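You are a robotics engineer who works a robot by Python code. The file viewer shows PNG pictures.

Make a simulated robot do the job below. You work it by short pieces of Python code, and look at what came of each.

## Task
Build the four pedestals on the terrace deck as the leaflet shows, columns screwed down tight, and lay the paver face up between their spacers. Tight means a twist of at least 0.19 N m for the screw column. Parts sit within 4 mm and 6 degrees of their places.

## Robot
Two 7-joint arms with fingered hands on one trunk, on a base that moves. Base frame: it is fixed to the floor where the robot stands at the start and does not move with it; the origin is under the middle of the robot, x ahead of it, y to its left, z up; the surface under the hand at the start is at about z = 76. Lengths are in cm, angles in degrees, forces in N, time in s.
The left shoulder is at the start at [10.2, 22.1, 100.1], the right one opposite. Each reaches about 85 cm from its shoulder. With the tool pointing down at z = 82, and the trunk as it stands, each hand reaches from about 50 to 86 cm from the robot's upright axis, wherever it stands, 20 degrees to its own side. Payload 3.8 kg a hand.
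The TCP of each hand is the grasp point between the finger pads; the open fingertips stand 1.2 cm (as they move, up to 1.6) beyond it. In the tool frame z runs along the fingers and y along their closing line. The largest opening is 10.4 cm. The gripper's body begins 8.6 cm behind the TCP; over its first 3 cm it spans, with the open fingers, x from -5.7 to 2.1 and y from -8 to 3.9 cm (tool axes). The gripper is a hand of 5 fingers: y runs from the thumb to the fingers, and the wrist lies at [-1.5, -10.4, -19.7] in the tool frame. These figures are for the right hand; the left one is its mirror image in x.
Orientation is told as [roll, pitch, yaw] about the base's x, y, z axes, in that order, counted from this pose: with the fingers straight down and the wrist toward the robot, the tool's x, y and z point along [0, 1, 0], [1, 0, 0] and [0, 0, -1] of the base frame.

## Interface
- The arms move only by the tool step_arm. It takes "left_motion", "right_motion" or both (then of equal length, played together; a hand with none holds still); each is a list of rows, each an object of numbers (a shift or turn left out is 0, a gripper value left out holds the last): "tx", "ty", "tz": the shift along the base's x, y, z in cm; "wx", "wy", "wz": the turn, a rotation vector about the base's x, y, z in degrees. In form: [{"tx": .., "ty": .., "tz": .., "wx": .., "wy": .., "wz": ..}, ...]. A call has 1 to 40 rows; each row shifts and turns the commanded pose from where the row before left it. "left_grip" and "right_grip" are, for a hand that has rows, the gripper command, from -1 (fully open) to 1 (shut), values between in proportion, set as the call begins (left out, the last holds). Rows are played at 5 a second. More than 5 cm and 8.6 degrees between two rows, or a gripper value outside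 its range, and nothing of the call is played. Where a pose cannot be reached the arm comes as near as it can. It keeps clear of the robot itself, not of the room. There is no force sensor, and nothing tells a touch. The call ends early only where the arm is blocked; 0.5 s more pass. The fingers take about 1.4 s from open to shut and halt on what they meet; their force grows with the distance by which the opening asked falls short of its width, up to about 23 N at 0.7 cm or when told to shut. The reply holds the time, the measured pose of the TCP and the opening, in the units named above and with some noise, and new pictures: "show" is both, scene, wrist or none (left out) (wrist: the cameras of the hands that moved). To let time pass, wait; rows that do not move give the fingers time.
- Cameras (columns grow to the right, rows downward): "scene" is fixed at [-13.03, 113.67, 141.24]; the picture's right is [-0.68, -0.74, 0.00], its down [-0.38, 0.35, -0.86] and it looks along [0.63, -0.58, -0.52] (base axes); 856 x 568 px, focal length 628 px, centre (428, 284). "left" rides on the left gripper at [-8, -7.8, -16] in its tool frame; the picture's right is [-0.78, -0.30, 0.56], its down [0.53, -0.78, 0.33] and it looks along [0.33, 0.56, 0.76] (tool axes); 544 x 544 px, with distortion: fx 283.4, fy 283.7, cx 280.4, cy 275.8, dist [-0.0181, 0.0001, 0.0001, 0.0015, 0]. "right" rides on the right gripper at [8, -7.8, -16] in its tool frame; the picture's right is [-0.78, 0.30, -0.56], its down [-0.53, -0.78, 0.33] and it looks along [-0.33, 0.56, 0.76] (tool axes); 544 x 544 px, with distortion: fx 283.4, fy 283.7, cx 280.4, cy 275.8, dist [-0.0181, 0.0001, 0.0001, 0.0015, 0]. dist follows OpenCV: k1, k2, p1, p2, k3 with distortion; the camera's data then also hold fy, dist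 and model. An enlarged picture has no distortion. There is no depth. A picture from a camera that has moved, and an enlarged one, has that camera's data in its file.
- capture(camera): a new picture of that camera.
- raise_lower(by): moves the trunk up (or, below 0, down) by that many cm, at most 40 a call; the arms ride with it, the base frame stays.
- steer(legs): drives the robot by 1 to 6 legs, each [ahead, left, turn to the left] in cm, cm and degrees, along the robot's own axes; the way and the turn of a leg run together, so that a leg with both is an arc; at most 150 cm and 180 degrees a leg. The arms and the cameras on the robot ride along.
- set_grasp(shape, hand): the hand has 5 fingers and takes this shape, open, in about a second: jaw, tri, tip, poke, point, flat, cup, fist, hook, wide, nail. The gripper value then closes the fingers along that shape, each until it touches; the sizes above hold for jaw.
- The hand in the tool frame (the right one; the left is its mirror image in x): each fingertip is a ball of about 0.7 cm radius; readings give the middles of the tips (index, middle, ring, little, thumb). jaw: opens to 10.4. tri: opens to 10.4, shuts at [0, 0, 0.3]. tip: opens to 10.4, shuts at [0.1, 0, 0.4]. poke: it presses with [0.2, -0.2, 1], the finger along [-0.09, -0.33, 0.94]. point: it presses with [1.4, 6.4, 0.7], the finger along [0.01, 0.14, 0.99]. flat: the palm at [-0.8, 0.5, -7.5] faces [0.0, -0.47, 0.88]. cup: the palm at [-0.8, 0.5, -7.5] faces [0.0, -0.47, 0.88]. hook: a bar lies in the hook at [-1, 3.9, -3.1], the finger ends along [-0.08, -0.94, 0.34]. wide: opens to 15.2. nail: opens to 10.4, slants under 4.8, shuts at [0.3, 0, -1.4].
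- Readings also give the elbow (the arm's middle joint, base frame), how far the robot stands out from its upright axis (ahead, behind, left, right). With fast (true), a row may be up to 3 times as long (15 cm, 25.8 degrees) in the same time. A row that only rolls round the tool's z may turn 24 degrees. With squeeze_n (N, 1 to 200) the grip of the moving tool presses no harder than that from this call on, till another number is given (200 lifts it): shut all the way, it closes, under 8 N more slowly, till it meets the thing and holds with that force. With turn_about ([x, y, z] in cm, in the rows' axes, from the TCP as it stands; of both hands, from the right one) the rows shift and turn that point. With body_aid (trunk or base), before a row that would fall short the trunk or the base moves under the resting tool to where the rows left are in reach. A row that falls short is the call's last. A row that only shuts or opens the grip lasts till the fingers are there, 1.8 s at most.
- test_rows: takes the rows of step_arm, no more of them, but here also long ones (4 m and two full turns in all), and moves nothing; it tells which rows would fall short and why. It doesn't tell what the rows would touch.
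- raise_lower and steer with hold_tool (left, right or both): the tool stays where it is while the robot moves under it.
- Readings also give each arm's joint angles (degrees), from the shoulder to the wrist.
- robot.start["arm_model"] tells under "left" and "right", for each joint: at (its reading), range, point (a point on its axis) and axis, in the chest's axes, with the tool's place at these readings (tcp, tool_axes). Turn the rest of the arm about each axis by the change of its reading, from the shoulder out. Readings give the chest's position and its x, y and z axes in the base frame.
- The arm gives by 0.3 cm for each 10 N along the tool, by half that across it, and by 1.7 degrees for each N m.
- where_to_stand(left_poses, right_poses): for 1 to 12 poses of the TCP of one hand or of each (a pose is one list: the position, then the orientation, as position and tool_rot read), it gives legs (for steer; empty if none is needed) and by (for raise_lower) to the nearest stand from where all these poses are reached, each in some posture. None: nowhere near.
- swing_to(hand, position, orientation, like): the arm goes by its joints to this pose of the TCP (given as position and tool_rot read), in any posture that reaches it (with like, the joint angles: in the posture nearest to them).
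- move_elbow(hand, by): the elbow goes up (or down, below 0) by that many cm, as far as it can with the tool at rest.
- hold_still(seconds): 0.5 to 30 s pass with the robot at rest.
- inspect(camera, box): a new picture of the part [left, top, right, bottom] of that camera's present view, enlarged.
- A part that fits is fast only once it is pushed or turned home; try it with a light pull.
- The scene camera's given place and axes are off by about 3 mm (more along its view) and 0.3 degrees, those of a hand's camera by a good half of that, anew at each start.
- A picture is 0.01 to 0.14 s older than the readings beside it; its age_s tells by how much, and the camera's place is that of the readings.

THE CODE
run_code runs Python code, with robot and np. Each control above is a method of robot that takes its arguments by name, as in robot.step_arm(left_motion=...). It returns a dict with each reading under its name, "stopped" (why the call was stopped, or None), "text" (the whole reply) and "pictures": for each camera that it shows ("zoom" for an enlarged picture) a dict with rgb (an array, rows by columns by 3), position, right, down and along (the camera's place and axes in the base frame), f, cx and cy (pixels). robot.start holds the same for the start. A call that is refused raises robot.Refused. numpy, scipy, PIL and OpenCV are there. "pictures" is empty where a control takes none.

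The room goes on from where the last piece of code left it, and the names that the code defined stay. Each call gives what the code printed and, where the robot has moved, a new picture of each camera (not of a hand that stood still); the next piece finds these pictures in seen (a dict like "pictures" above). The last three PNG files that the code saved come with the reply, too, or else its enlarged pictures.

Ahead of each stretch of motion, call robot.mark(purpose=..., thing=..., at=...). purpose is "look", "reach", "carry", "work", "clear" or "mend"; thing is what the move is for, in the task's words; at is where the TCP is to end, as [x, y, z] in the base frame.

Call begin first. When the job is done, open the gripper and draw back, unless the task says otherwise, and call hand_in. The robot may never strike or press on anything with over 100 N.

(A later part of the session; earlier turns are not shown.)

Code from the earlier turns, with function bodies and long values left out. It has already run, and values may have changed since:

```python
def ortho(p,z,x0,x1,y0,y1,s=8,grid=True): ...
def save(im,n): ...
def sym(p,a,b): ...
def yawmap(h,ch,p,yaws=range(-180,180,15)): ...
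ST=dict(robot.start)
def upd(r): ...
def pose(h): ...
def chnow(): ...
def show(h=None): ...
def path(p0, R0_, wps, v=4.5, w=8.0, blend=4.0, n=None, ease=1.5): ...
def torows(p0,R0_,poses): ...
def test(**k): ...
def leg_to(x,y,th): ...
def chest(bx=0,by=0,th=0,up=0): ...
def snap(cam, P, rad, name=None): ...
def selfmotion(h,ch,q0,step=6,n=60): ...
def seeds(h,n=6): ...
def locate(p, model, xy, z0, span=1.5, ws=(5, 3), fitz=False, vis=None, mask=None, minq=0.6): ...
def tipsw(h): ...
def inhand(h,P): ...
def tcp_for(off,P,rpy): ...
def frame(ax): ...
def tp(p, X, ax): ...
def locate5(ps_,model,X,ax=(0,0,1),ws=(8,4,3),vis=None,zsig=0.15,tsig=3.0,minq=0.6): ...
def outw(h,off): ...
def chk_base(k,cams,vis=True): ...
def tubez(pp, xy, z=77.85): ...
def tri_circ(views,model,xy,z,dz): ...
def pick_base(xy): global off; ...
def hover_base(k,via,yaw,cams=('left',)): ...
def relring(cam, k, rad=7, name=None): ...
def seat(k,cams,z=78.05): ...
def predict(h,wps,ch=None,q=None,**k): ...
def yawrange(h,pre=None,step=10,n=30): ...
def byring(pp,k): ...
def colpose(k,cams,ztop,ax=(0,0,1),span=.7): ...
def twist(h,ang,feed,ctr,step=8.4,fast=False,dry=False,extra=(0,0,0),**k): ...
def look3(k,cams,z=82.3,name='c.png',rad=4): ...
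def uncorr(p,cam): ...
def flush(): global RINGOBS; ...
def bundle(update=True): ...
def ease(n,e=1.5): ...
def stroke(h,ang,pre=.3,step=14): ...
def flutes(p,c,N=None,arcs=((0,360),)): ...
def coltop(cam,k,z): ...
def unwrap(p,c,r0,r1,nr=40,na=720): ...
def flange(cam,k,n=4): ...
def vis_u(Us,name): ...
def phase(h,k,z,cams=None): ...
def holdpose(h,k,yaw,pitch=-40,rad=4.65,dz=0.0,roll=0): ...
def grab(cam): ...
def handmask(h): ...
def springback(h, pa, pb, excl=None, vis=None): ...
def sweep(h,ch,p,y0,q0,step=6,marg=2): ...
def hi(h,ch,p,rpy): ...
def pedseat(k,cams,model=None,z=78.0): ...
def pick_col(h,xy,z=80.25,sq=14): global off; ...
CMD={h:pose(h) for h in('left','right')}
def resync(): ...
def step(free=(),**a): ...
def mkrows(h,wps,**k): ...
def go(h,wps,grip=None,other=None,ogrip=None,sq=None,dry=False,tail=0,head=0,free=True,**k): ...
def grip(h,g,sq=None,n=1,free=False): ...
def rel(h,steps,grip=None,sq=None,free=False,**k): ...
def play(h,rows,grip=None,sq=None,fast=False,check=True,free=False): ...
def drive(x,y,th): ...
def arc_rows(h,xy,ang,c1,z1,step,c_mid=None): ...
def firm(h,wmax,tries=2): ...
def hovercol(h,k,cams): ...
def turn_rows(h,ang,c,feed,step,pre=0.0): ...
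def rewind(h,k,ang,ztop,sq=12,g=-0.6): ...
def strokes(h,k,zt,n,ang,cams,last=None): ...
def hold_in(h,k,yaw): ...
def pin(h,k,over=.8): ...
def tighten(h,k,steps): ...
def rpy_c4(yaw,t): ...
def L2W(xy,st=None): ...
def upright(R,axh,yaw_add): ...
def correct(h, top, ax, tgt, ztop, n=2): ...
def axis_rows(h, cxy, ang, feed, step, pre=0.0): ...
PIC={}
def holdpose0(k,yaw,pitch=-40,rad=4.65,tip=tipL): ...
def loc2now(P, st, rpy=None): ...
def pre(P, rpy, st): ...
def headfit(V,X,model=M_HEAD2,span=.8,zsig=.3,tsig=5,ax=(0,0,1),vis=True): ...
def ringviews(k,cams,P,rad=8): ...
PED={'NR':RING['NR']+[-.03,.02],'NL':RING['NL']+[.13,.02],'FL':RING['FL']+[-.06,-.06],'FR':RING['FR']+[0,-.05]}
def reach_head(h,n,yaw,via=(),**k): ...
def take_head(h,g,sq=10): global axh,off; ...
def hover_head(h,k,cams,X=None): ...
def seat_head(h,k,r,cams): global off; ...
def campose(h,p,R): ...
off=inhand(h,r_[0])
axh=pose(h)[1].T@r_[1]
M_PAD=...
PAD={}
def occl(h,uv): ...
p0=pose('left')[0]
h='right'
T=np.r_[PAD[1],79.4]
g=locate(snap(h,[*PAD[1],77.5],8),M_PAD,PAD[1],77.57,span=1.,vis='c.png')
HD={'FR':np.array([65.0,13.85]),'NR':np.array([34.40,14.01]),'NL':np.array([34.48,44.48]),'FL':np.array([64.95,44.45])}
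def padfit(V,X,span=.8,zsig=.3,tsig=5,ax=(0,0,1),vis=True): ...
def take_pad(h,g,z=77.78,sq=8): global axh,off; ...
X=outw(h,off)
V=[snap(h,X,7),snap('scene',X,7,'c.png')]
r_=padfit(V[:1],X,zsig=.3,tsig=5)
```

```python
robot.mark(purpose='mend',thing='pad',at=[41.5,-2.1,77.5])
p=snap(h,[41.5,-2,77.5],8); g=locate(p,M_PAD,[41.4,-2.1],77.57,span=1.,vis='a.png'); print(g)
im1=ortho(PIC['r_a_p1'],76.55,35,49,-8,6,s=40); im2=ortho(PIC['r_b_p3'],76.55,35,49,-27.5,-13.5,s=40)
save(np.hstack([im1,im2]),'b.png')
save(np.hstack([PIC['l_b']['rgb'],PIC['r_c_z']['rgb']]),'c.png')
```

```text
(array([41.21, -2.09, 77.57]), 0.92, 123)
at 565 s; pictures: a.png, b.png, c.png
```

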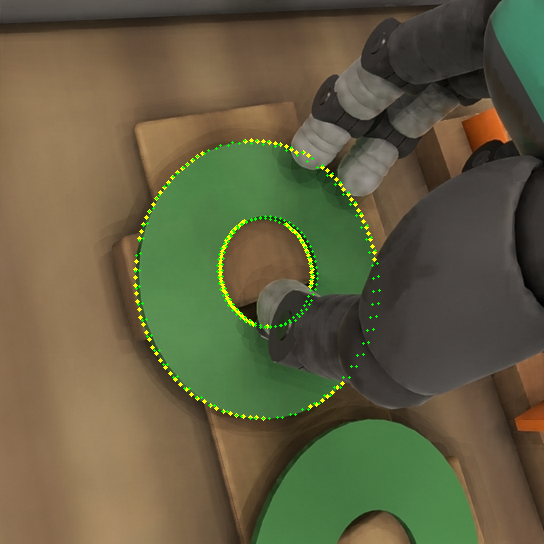

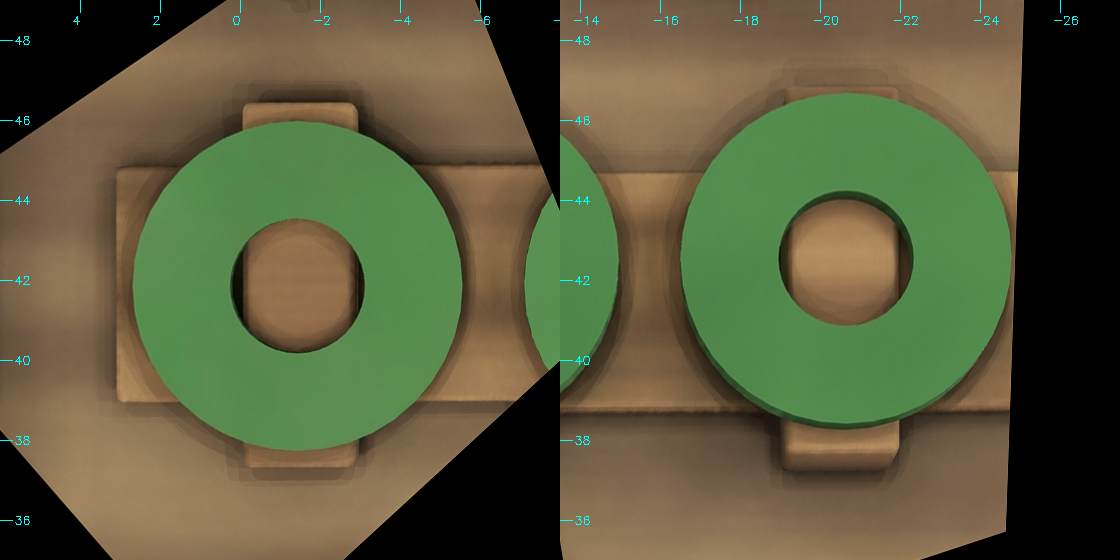

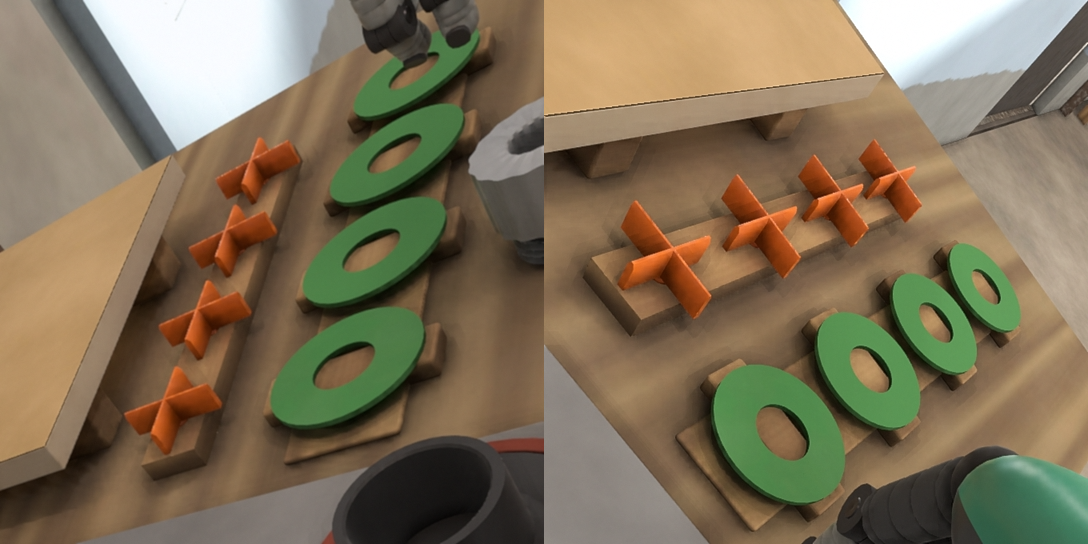

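```python
def take_pad(h,g,yaw,z=77.47,sq=5,pitch=-2):
    global off,axh
    T=tcp_for(np.array([0.03,-.08,0]),[*g[0][:2],z],[0,pitch,yaw])
    e=CMD[h][0]-pose(h)[0]; e[2]=np.clip(e[2],-.05,.05)
    go(h,[(T+e*[1,1,0]+[0,0,.9],[0,pitch,yaw]),(T+e,None)],blend=.5,v=1.2); zz=pose(h)[0][2]; tz=tipsw(h)[[0,1,4],2]
    grip(h,1,sq=sq); firm(h,8.1,tries=2); show(h); print(zz,tz,ST[h+'_fingertips'],tipsw(h)[[0,1,4],2])
    r=padfit([snap(h,[*g[0][:2],77.5],7)],g[0],zsig=.1,tsig=2); off=inhand(h,r[0]); axh=pose(h)[1].T@r[1]; print(r,np.degrees(r[1][:2]),off); return r
grip(h,-.92,free=True); print(ST['right_opening'],ST['right_fingertips'])
if ST['right_opening']>9.1: r_=take_pad(h,g,52)
```

```text
9.48 [[0.85, 5.74, 0.3], [-0.83, 5.71, 0.28], [-2.54, -0.69, -5.5], [-3.65, -0.76, -6.24], [0.0, -5.76, 0.23]]
right [41.28, -2.24, 77.51] [-0.2, -1.8, 51.8] open 7.52 q [90.1, 96.2, -115.3, 120.7, 102.1, -27.8, -44.5] elbow [9.46, -23.36, 113.23]
base [4.5, 27.54, 1.0] chest [5.48, 28.08, 115.13] t 573.6
77.5 [77.38 77.4  77.09] [[0.87, 4.42, 0.43], [-0.88, 4.54, 0.4], [-2.52, -0.66, -5.53], [-3.65, -0.76, -6.24], [-0.02, -4.58, 0.28]] [77.22 77.26 77.09]
(array([41.28, -2.27, 77.57]), array([0.01, 0.  , 1.  ]), 0.74, 134) [0.4  0.22] [-0.01 -0.02 -0.06]
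at 574 s; pictures: scene, right, a.png
```

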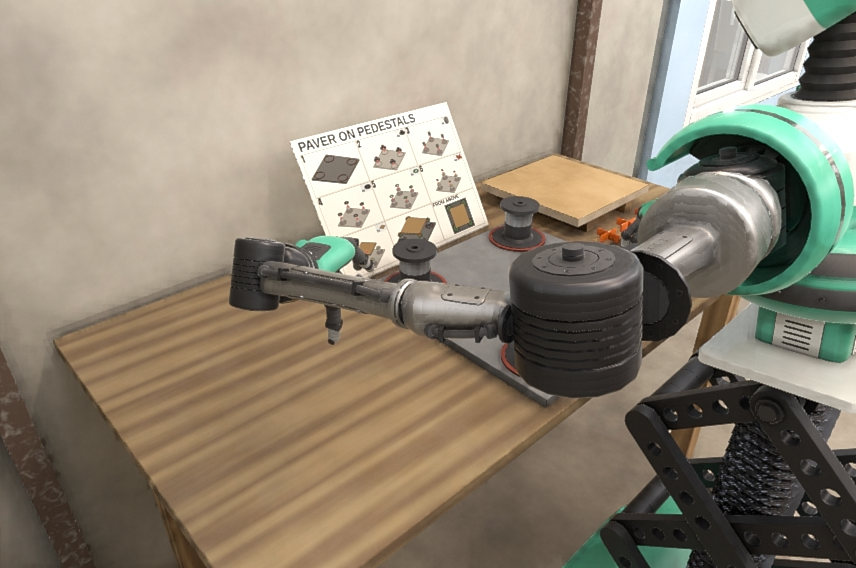

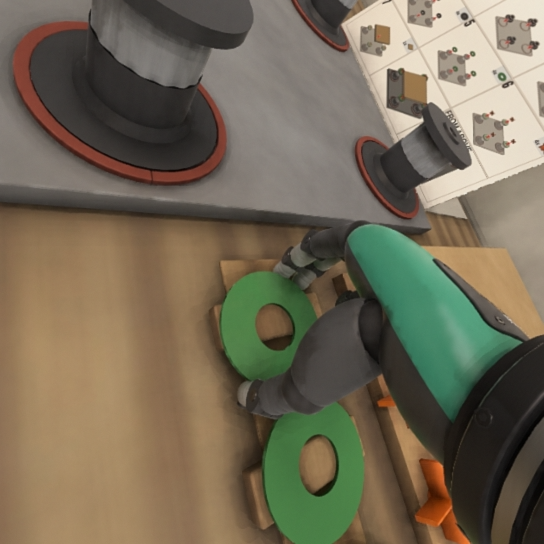

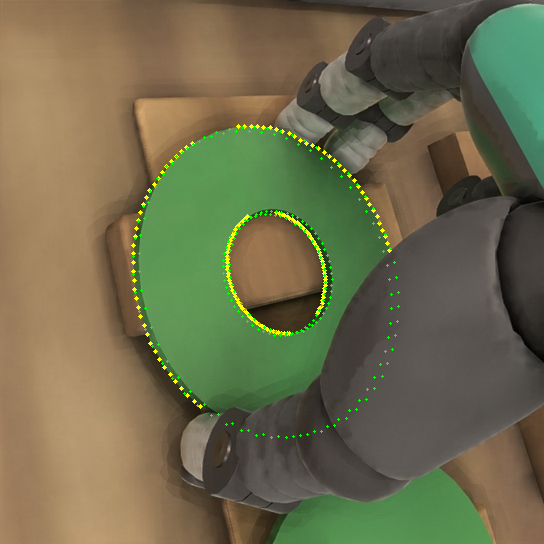

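```python
robot.mark(purpose='carry',thing='pad, to the near right head',at=[34.4,14.0,87])
rel(h,[(0,0,.4),(0,0,.5),(0,0,.5)]); show(h); print(ST['right_fingertips'])
X=outw(h,off); V=[snap(h,X,7),snap('left',X,7,'c.png')]
r_=padfit(V[:1],X,zsig=.3,tsig=5); print(r_,np.degrees(r_[1][:2]),inhand(h,r_[0]))
```

```text
right [41.28, -2.06, 78.82] [-0.3, -1.9, 51.9] open 7.28 q [90.7, 97.8, -113.5, 122.2, 101.8, -30.1, -43.4] elbow [8.97, -23.53, 113.55]
base [4.5, 27.54, 1.0] chest [5.49, 28.08, 115.13] t 574.7
[[0.74, 4.31, 0.44], [-0.92, 4.34, 0.43], [-2.5, -0.6, -6.3], [-3.6, -0.75, -6.93], [-0.03, -4.37, 0.3]]
(array([41.38, -2.24, 79.04]), array([ 0.04, -0.02,  1.  ]), 0.63, 158) [ 2.46 -1.41] [-0.19 -0.07 -0.22]
at 575 s; pictures: scene, right, c.png, a.png
```

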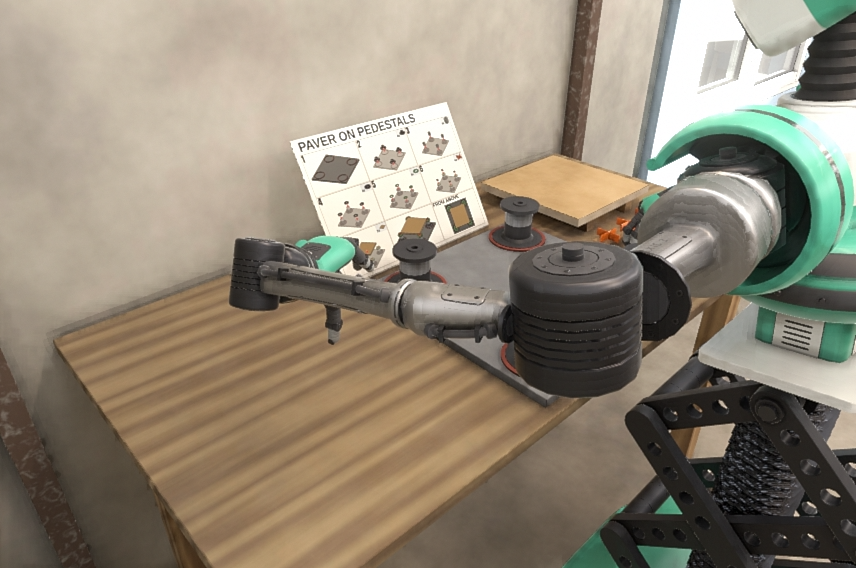

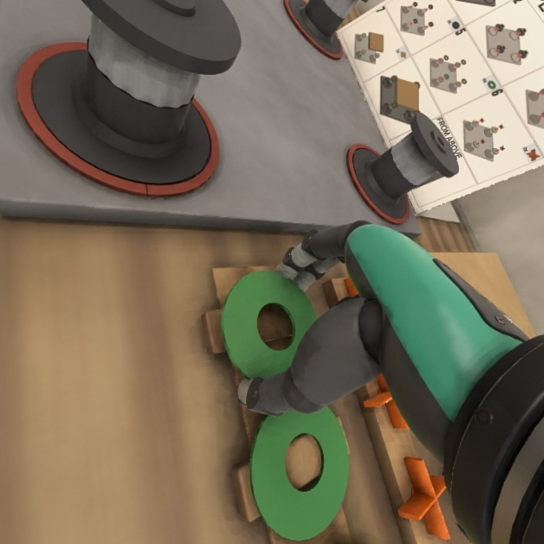

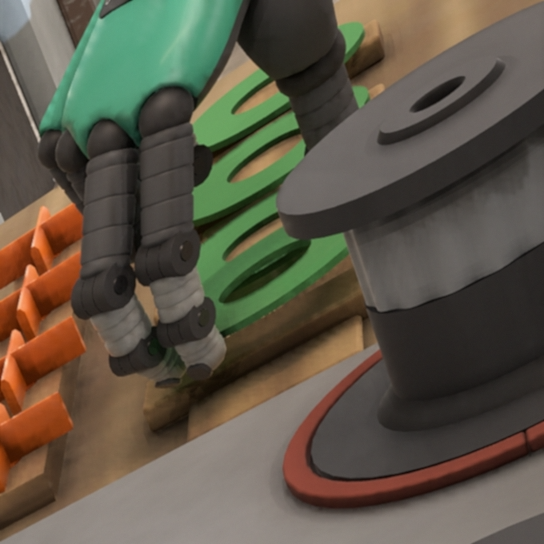

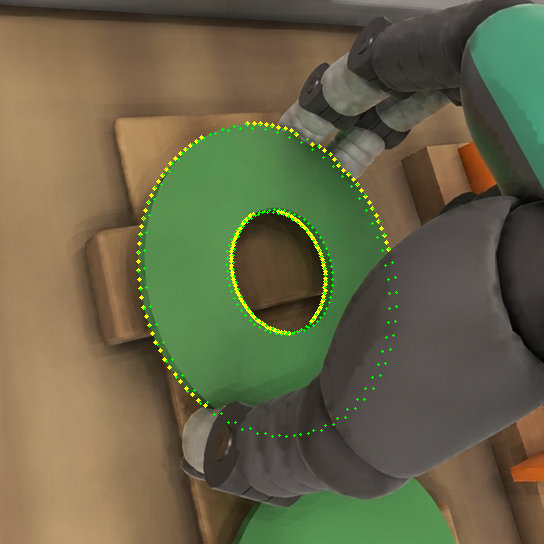

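```python
off=inhand(h,r_[0])
def hover_pad(h,k,cams,X=None,**kw):
    X=outw(h,off) if X is None else X
    V=ringviews(k,cams,X-[0,0,3.5],9); r=padfit(V,X,**kw)
    print(r[0],'tilt',np.degrees(r[1][:2]).round(1),r[2:],'inhand',inhand(h,r[0]),'err',r[0][:2]-HD[k]); return r
rp=[0,-2,108]
T=tcp_for(off,[*HD['NR'],87.8],rp); p0=pose(h)[0]
wps=[(p0+[0,0,4],None),(p0+[0,1,11],[0,-2,75]),(T+[1,-2.5,2.2],[0,-2,104]),(T+[0,0,1],rp),(T,None)]
predict(h,wps); go(h,wps,blend=3,v=3.5); show(h)
r_=hover_pad(h,'NR',['right','left'])
```

```text
pred: max err 0.00 end q [  98.   77. -105.  133.  115.  -57.  -64.] critical elbow [ 19.5 -21.7 113.8]
right [34.23, 14.0, 87.74] [-0.1, -2.0, 108.0] open 7.38 q [94.2, 76.9, -101.8, 132.4, 113.8, -57.4, -63.9] elbow [19.61, -21.49, 113.76]
base [4.5, 27.54, 1.0] chest [5.32, 28.01, 115.46] t 577.4
right ring [0.21 0.17] (0.25, 70)
left ring [ 0.09 -0.22] (0.21, 83)
[34.27 13.86 87.78] tilt [0.9 1. ] (0.49, 260) inhand [ 0.01 -0.15 -0.04] err [-0.13 -0.15]
at 577 s; pictures: scene, right, a.png, b.png
```

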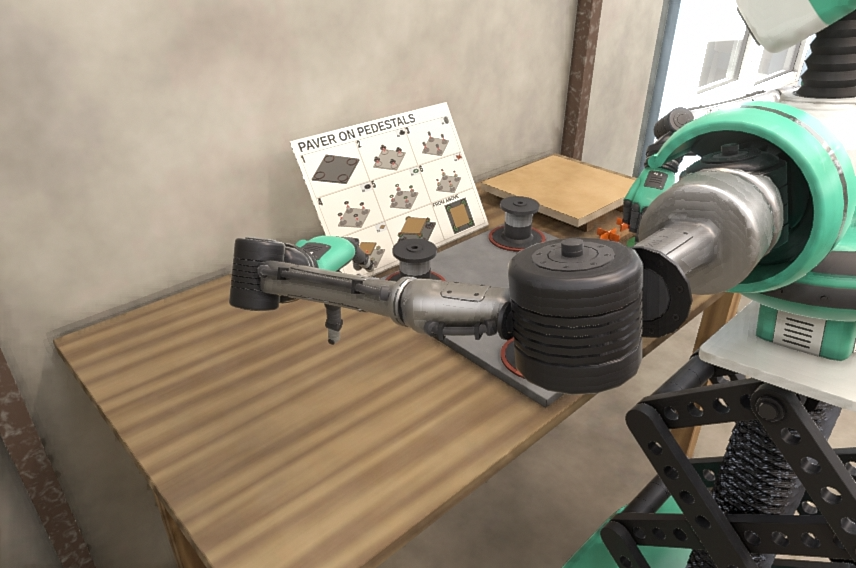

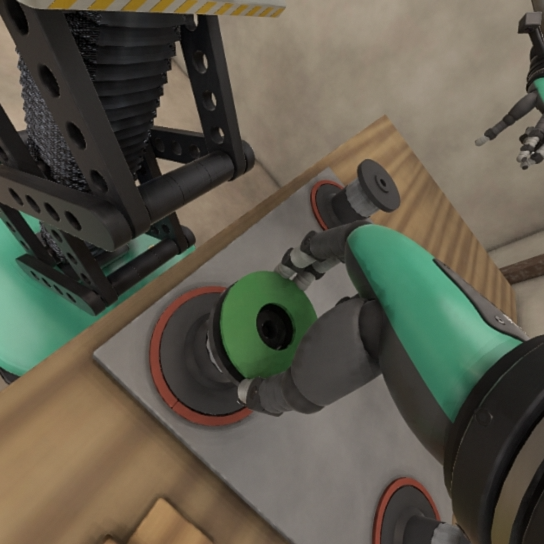

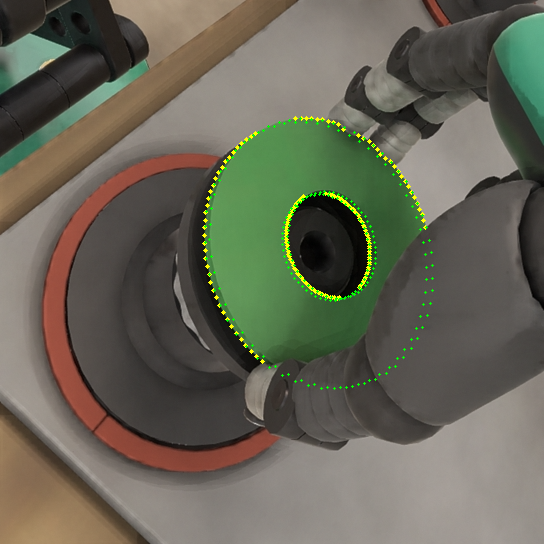

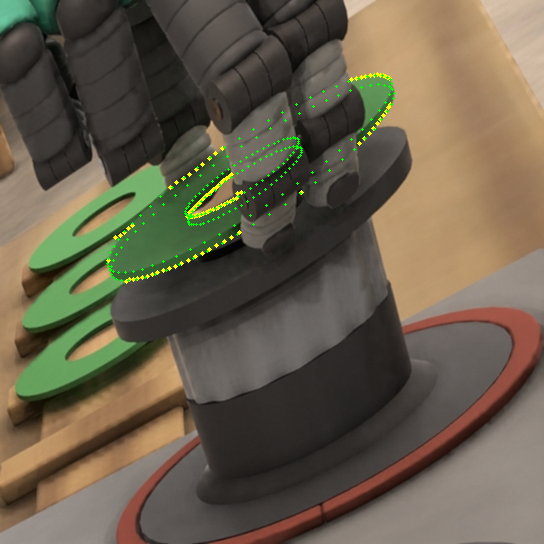

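```python
d=HD['NR']-r_[0][:2]; dz=r_[0][2]-86.98
rel(h,[(d[0],d[1],-dz*.35),(0,0,-dz*.35),(0,0,-dz*.3)]); show(h); print(ST['right_fingertips'])
r_=hover_pad(h,'NR',['right','left'],np.r_[HD['NR'],87.0])
```

```text
right [34.4, 14.24, 87.03] [-0.1, -1.8, 107.9] open 7.34 q [93.4, 76.2, -102.1, 132.0, 112.9, -56.6, -63.7] elbow [20.04, -21.52, 113.27]
base [4.5, 27.54, 1.0] chest [5.28, 28.04, 115.47] t 578.2
[[0.87, 4.26, 0.41], [-0.97, 4.35, 0.41], [-2.54, -0.63, -6.4], [-3.67, -0.59, -6.86], [0.11, -4.56, 0.32]]
right ring [0.18 0.15] (0.24, 68)
left ring [ 0.09 -0.19] (0.24, 97)
[34.37 13.98 87.24] tilt [0.5 1.2] (0.49, 267) inhand [ 0.11 -0.24 -0.22] err [-0.03 -0.03]
at 578 s; pictures: scene, right, a.png, b.png
```

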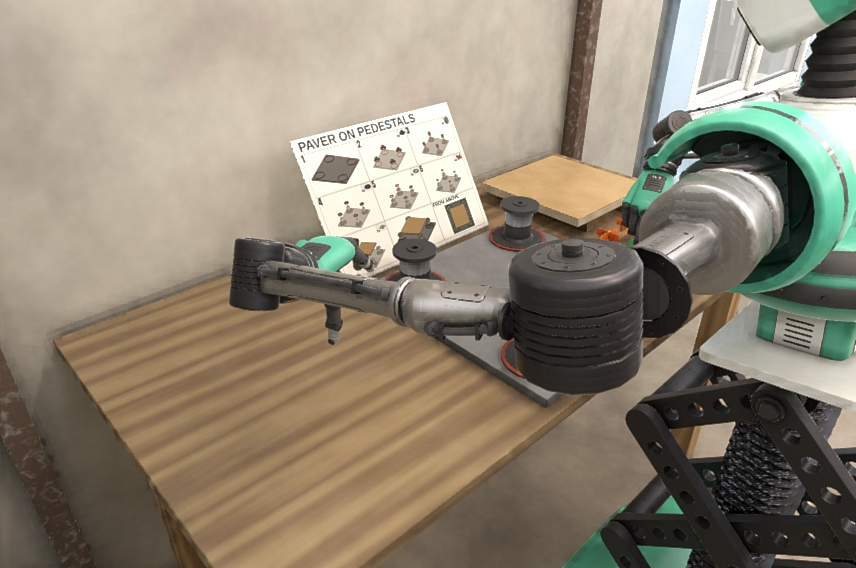

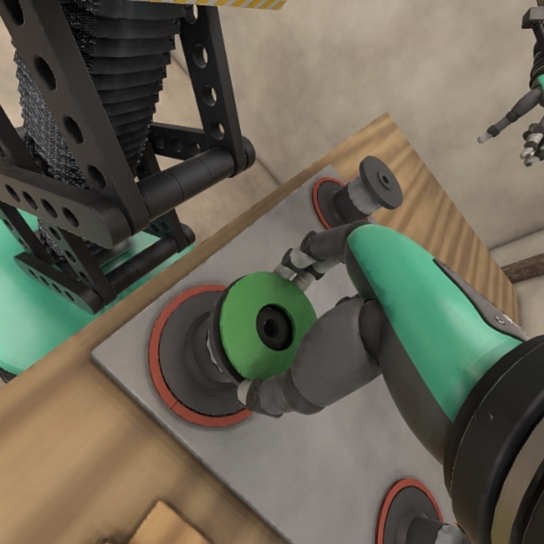

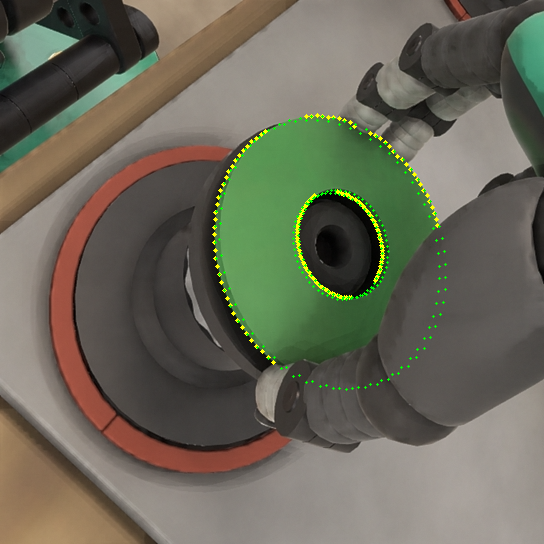

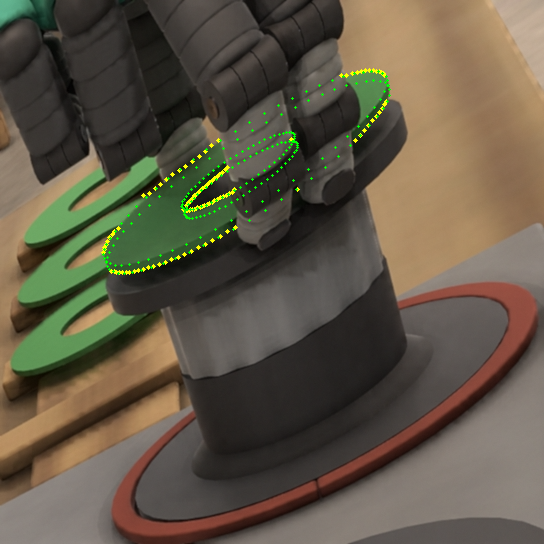

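```python
robot.mark(purpose='clear',thing='pad',at=[34.4,14.2,91])
grip(h,-.92,free=True); print(ST['right_opening'])
r_=hover_pad(h,'NR',['right','left'],np.r_[HD['NR'],86.55])
snap('left',[*HD['NR'],86.3],5,'c.png');
```

```text
9.59
right ring [0.16 0.02] (0.25, 65)
left ring [ 0.09 -0.21] (0.23, 97)
[34.34 14.   86.54] tilt [-0.  0.] (0.33, 220) inhand [ 0.12 -0.2   0.32] err [-0.06 -0.01]
at 580 s; pictures: scene, right, a.png, b.png, c.png
```

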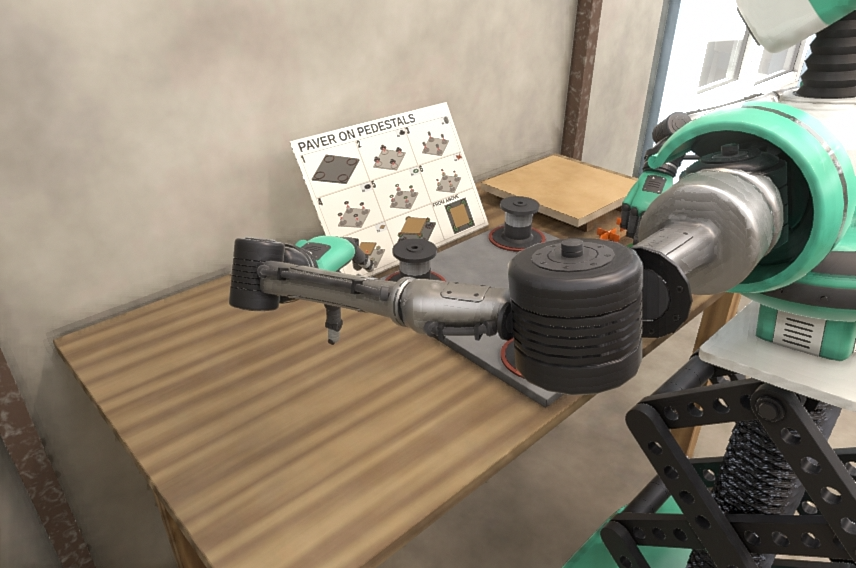

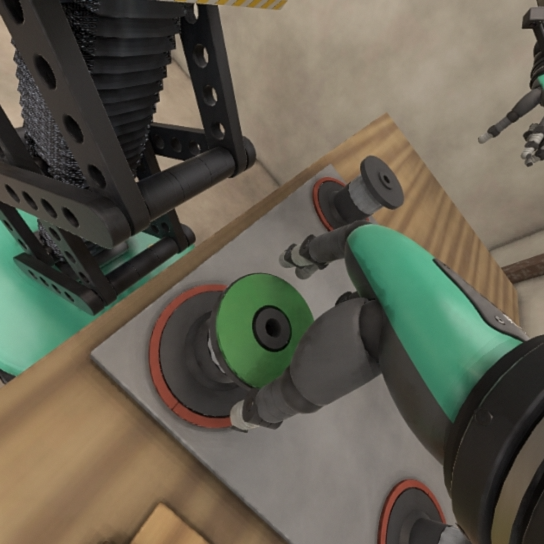

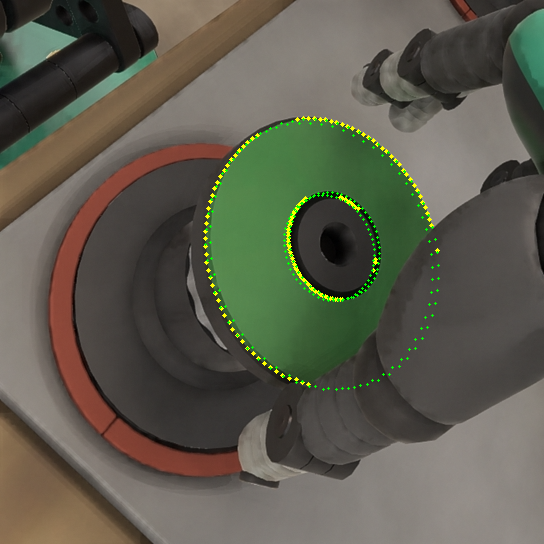

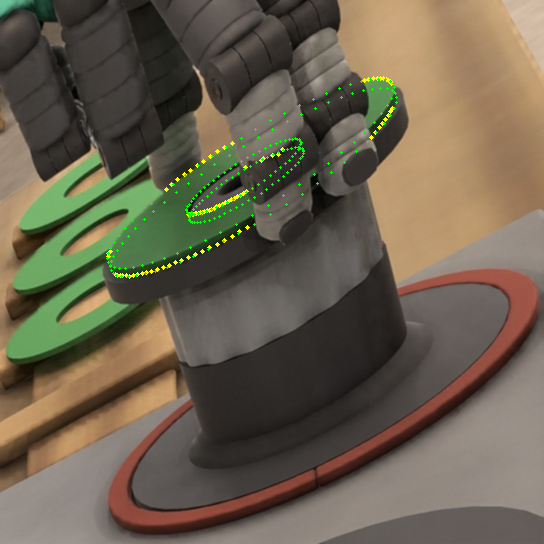

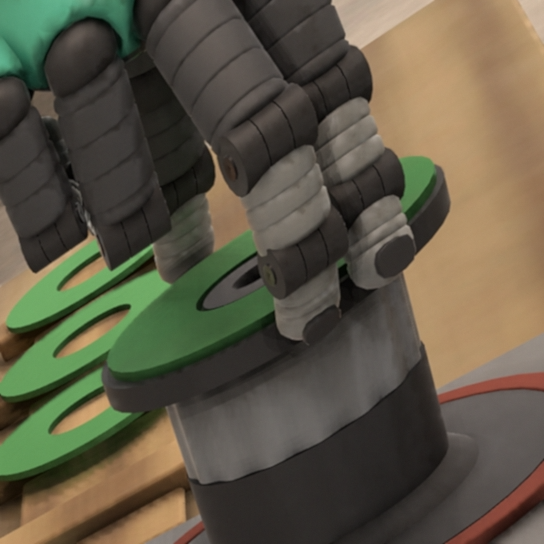

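```python
PAD[4]=np.array([41.8,-30.0])
def reach_pad(h,i,yaw,via):
    rp=[0,-2,yaw]; T=np.r_[PAD[i],79.3]
    robot.mark(purpose='reach',thing='pad',at=[*PAD[i].round(1),77.5])
    wps=list(via)+[(T+[0,0,5],rp),(T,None)]; predict(h,wps); go(h,wps,blend=4); show(h)
    g=locate(snap(h,[*PAD[i],77.5],8),M_PAD,PAD[i],77.57,span=1.); print(g,inhand(h,g[0])); return g
def lift_pad(h):
    global off
    rel(h,[(0,0,.4),(0,0,.5),(0,0,.6)]); print(ST[h+'_opening'])
    X=outw(h,off); r=padfit([snap(h,X,7)],X,zsig=.2,tsig=5); print(r,np.degrees(r[1][:2]),inhand(h,r[0]))
    ok=ST[h+'_opening']>6.9 and r[3]>80
    if ok: off=inhand(h,r[0])
    return ok
p0=pose(h)[0]
g=reach_pad(h,2,47,[(p0+[0,0,3.5],None),([38,2,91],[0,-2,80])])
assert g[2]>80
r_=take_pad(h,g,47)
robot.mark(purpose='carry',thing='pad, to the far left head',at=[65,44.5,87])
ok=lift_pad(h)
```

```text
pred: max err 0.00 end q [  92.  102. -113.  111.  119.  -36.  -62.] critical elbow [ 19.6 -21.6 113.8]
right [41.91, -10.93, 79.33] [0.2, -2.2, 47.2] open 9.68 q [90.7, 104.0, -109.8, 112.5, 119.0, -37.0, -61.4] elbow [6.02, -22.92, 113.88]
base [4.5, 27.54, 1.0] chest [5.77, 28.02, 114.48] t 582.8
(array([ 41.9 , -10.95,  77.57]), 0.79, 131) [-0.01 -0.09  1.76]
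right [41.93, -10.92, 77.49] [0.1, -2.1, 47.2] open 7.31 q [89.8, 101.9, -112.1, 110.7, 120.5, -34.1, -63.8] elbow [7.1, -23.15, 113.74]
base [4.5, 27.55, 1.0] chest [5.76, 28.03, 114.48] t 585.3
77.31 [77.05 77.18 76.91] [[0.91, 4.23, 0.4], [-0.93, 4.17, 0.41], [-2.51, -0.64, -5.67], [-3.58, -0.79, -6.22], [0.04, -4.67, 0.3]] [77.25 77.23 77.02]
(array([ 41.9 , -11.02,  77.31]), array([-0.02, -0.01,  1.  ]), 0.73, 116) [-0.98 -0.74] [-0.05 -0.1   0.17]
7.3
(array([ 41.82, -11.04,  79.  ]), array([ 0.01, -0.  ,  1.  ]), 0.55, 137) [ 0.79 -0.26] [-0.09 -0.25 -0.08]
at 586 s; pictures: scene, right, a.png
```

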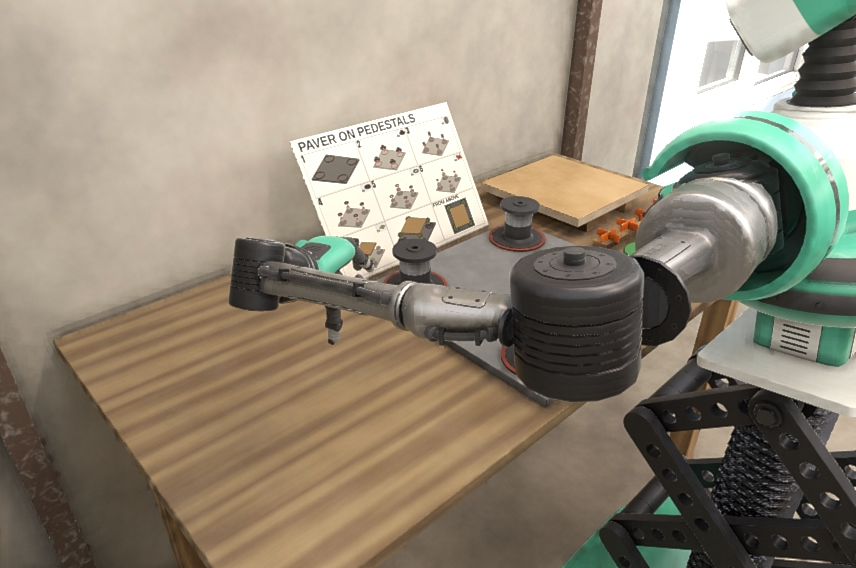

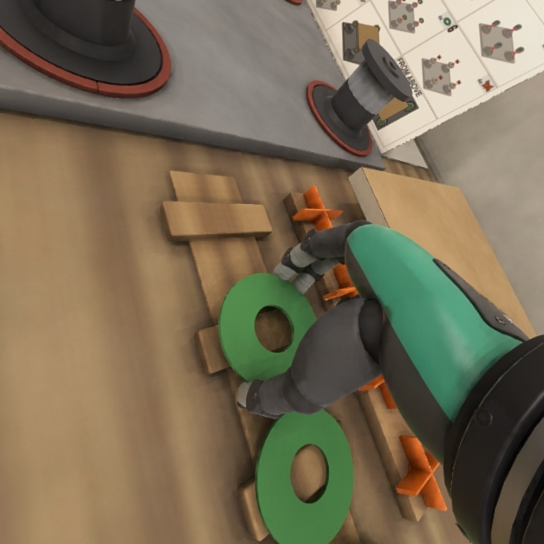

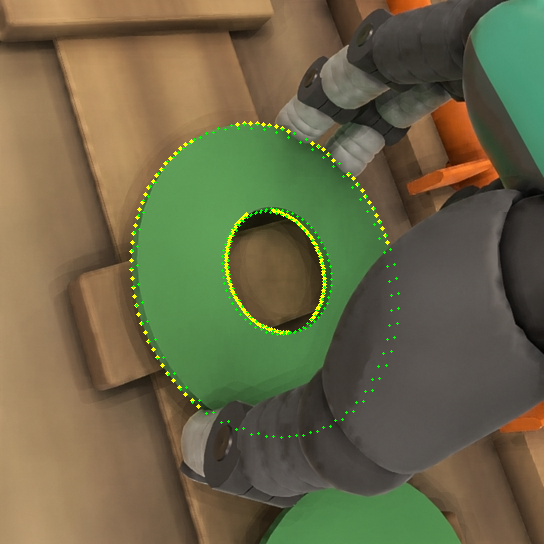

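```python
def carry_pad(h,k,yaw,via):
    rp=[0,-2,yaw]; T=tcp_for(off,[*HD[k],87.8],rp)
    a=np.array(via[-1][0])-T; a[2]=0; a*=3.5/np.linalg.norm(a)
    wps=list(via)+[(T+a+[0,0,2.3],rp),(T+[0,0,1],rp),(T,None)]
    predict(h,wps); go(h,wps,blend=4,v=4.2); show(h)
    return hover_pad(h,k,['right','left'])
def lay_pad(h,k,r):
    d=HD[k]-r[0][:2]; dz=r[0][2]-86.98
    rel(h,[(d[0],d[1],-dz*.35),(0,0,-dz*.35),(0,0,-dz*.3)])
    r=hover_pad(h,k,['right','left'],np.r_[HD[k],87.1]); d=HD[k]-r[0][:2]
    if np.hypot(*d)>.13 or r[3]<120: print('HOLD ON'); return r,False
    robot.mark(purpose='clear',thing='pad',at=[*HD[k].round(1),91])
    grip(h,-.92,free=True); print(ST[h+'_opening'])
    return hover_pad(h,k,['right','left'],np.r_[HD[k],86.55]),True
p0=pose(h)[0]; PIC['r_e']=grab('right')
assert ok
r_=carry_pad(h,'FL',47,[(p0+[0,0,4],None),(p0+[3,7,12],None)])
```

```text
pred: max err 0.01 end q [ 91.   0. -91.  58.  74. -47.  16.] critical elbow [ 39.    9.2 110.1]
right [64.79, 44.71, 87.59] [0.1, -2.1, 47.1] open 7.01 q [89.8, 0.1, -91.7, 56.7, 74.5, -46.0, 15.2] elbow [38.72, 9.12, 110.54]
base [4.5, 27.54, 1.0] chest [5.38, 27.92, 115.41] t 590.5
right ring [ 0.02 -0.1 ] (0.23, 68)
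left ring [ 0.03 -0.08] (0.23, 96)
[64.73 44.4  87.63] tilt [ 1.8 -0.3] (0.27, 353) inhand [-0.17 -0.26 -0.05] err [-0.22 -0.05]
at 591 s; pictures: scene, right, a.png, b.png
```

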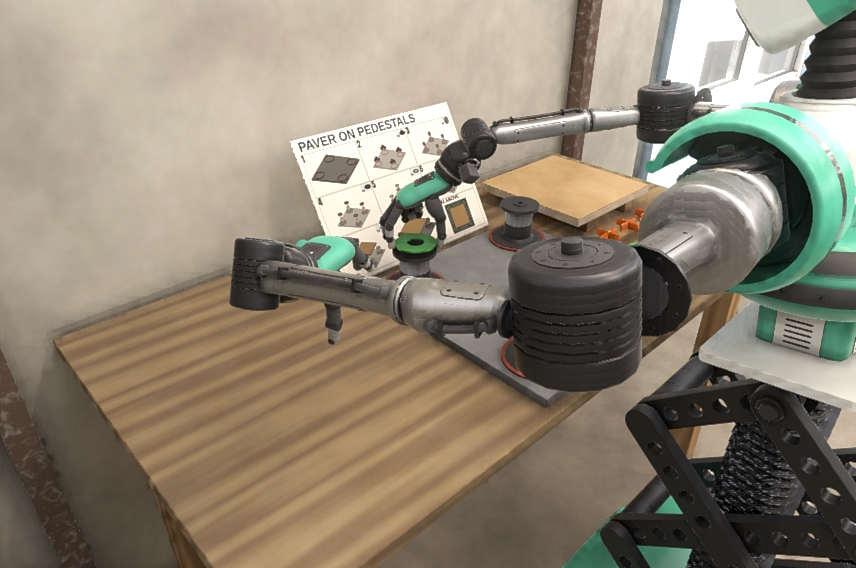

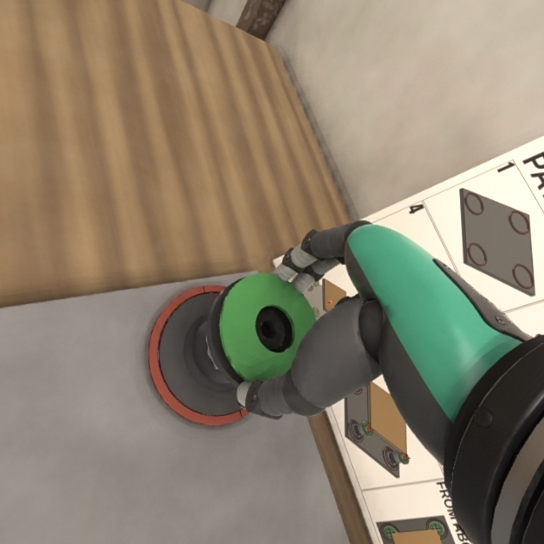

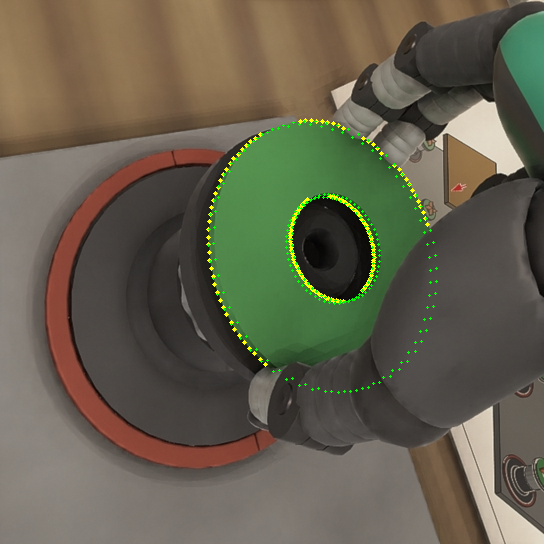

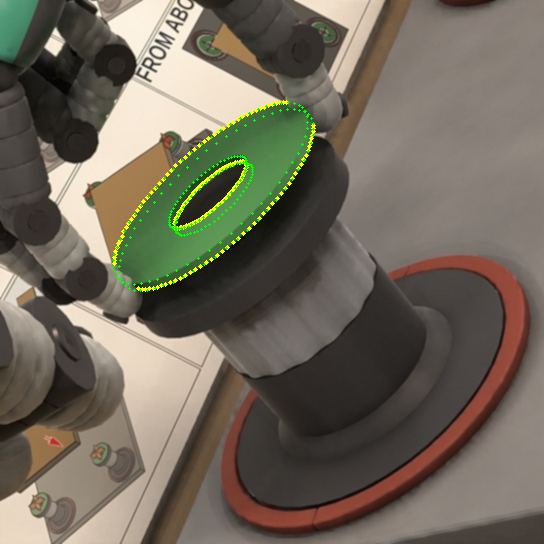

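```python
r_,done=lay_pad(h,'FL',r_)
snap('scene',[*HD['FL'],86.3],5,'c.png');
```

```text
right ring [0.03 0.13] (0.01, 70)
left ring [ 0.03 -0.06] (0.23, 96)
[65.08 44.46 87.17] tilt [1.6 0.2] (0.27, 351) inhand [-0.1  -0.33 -0.16] err [0.13 0.01]
HOLD ON
at 592 s; pictures: scene, right, a.png, b.png, c.png
```

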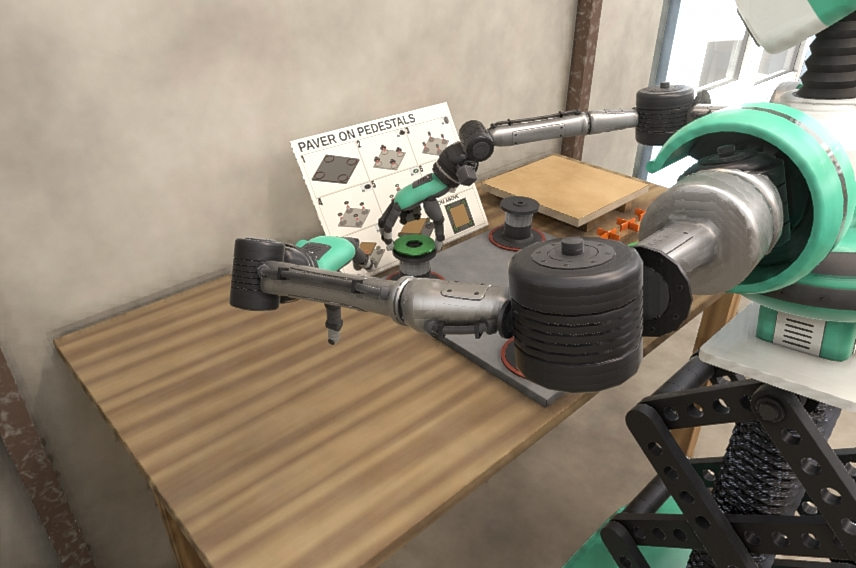

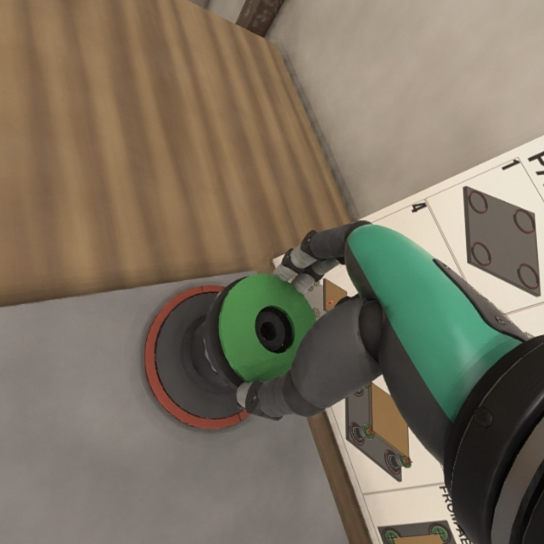

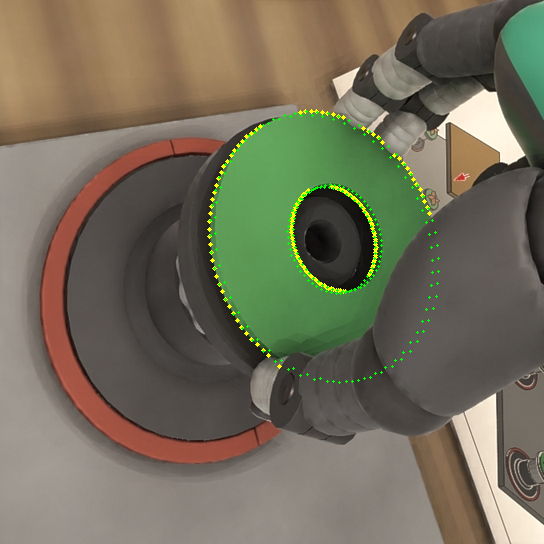

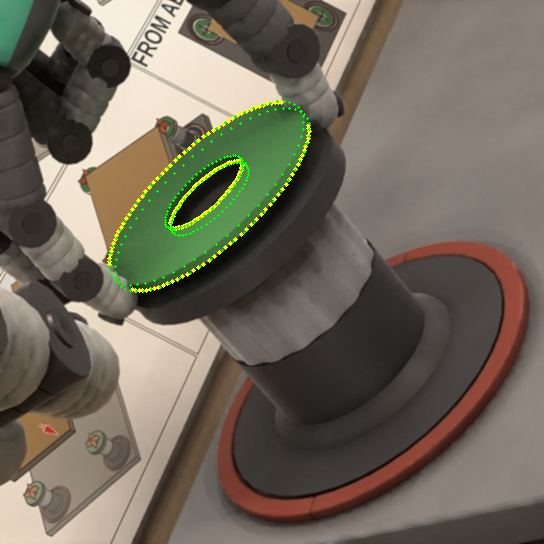

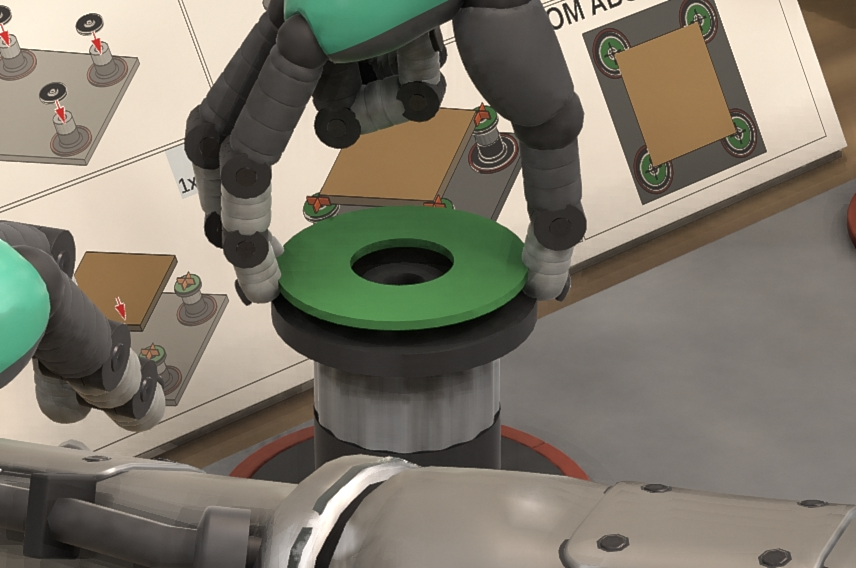

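```python
rel(h,[(-.1,0,-.1)])
robot.mark(purpose='clear',thing='pad',at=[65,44.5,91])
grip(h,-.92,free=True); print(ST[h+'_opening'])
r_=hover_pad(h,'FL',['right','left'],np.r_[HD['FL'],86.55])
snap('scene',[*HD['FL'],86.3],5,'c.png');
```

```text
9.46
right ring [-0.01  0.06] (0.22, 65)
left ring [ 0.03 -0.08] (0.24, 96)
[65.07 44.48 86.5 ] tilt [-0.1 -0.1] (0.29, 306) inhand [-0.1  -0.3   0.43] err [0.12 0.03]
at 594 s; pictures: scene, right, a.png, b.png, c.png
```

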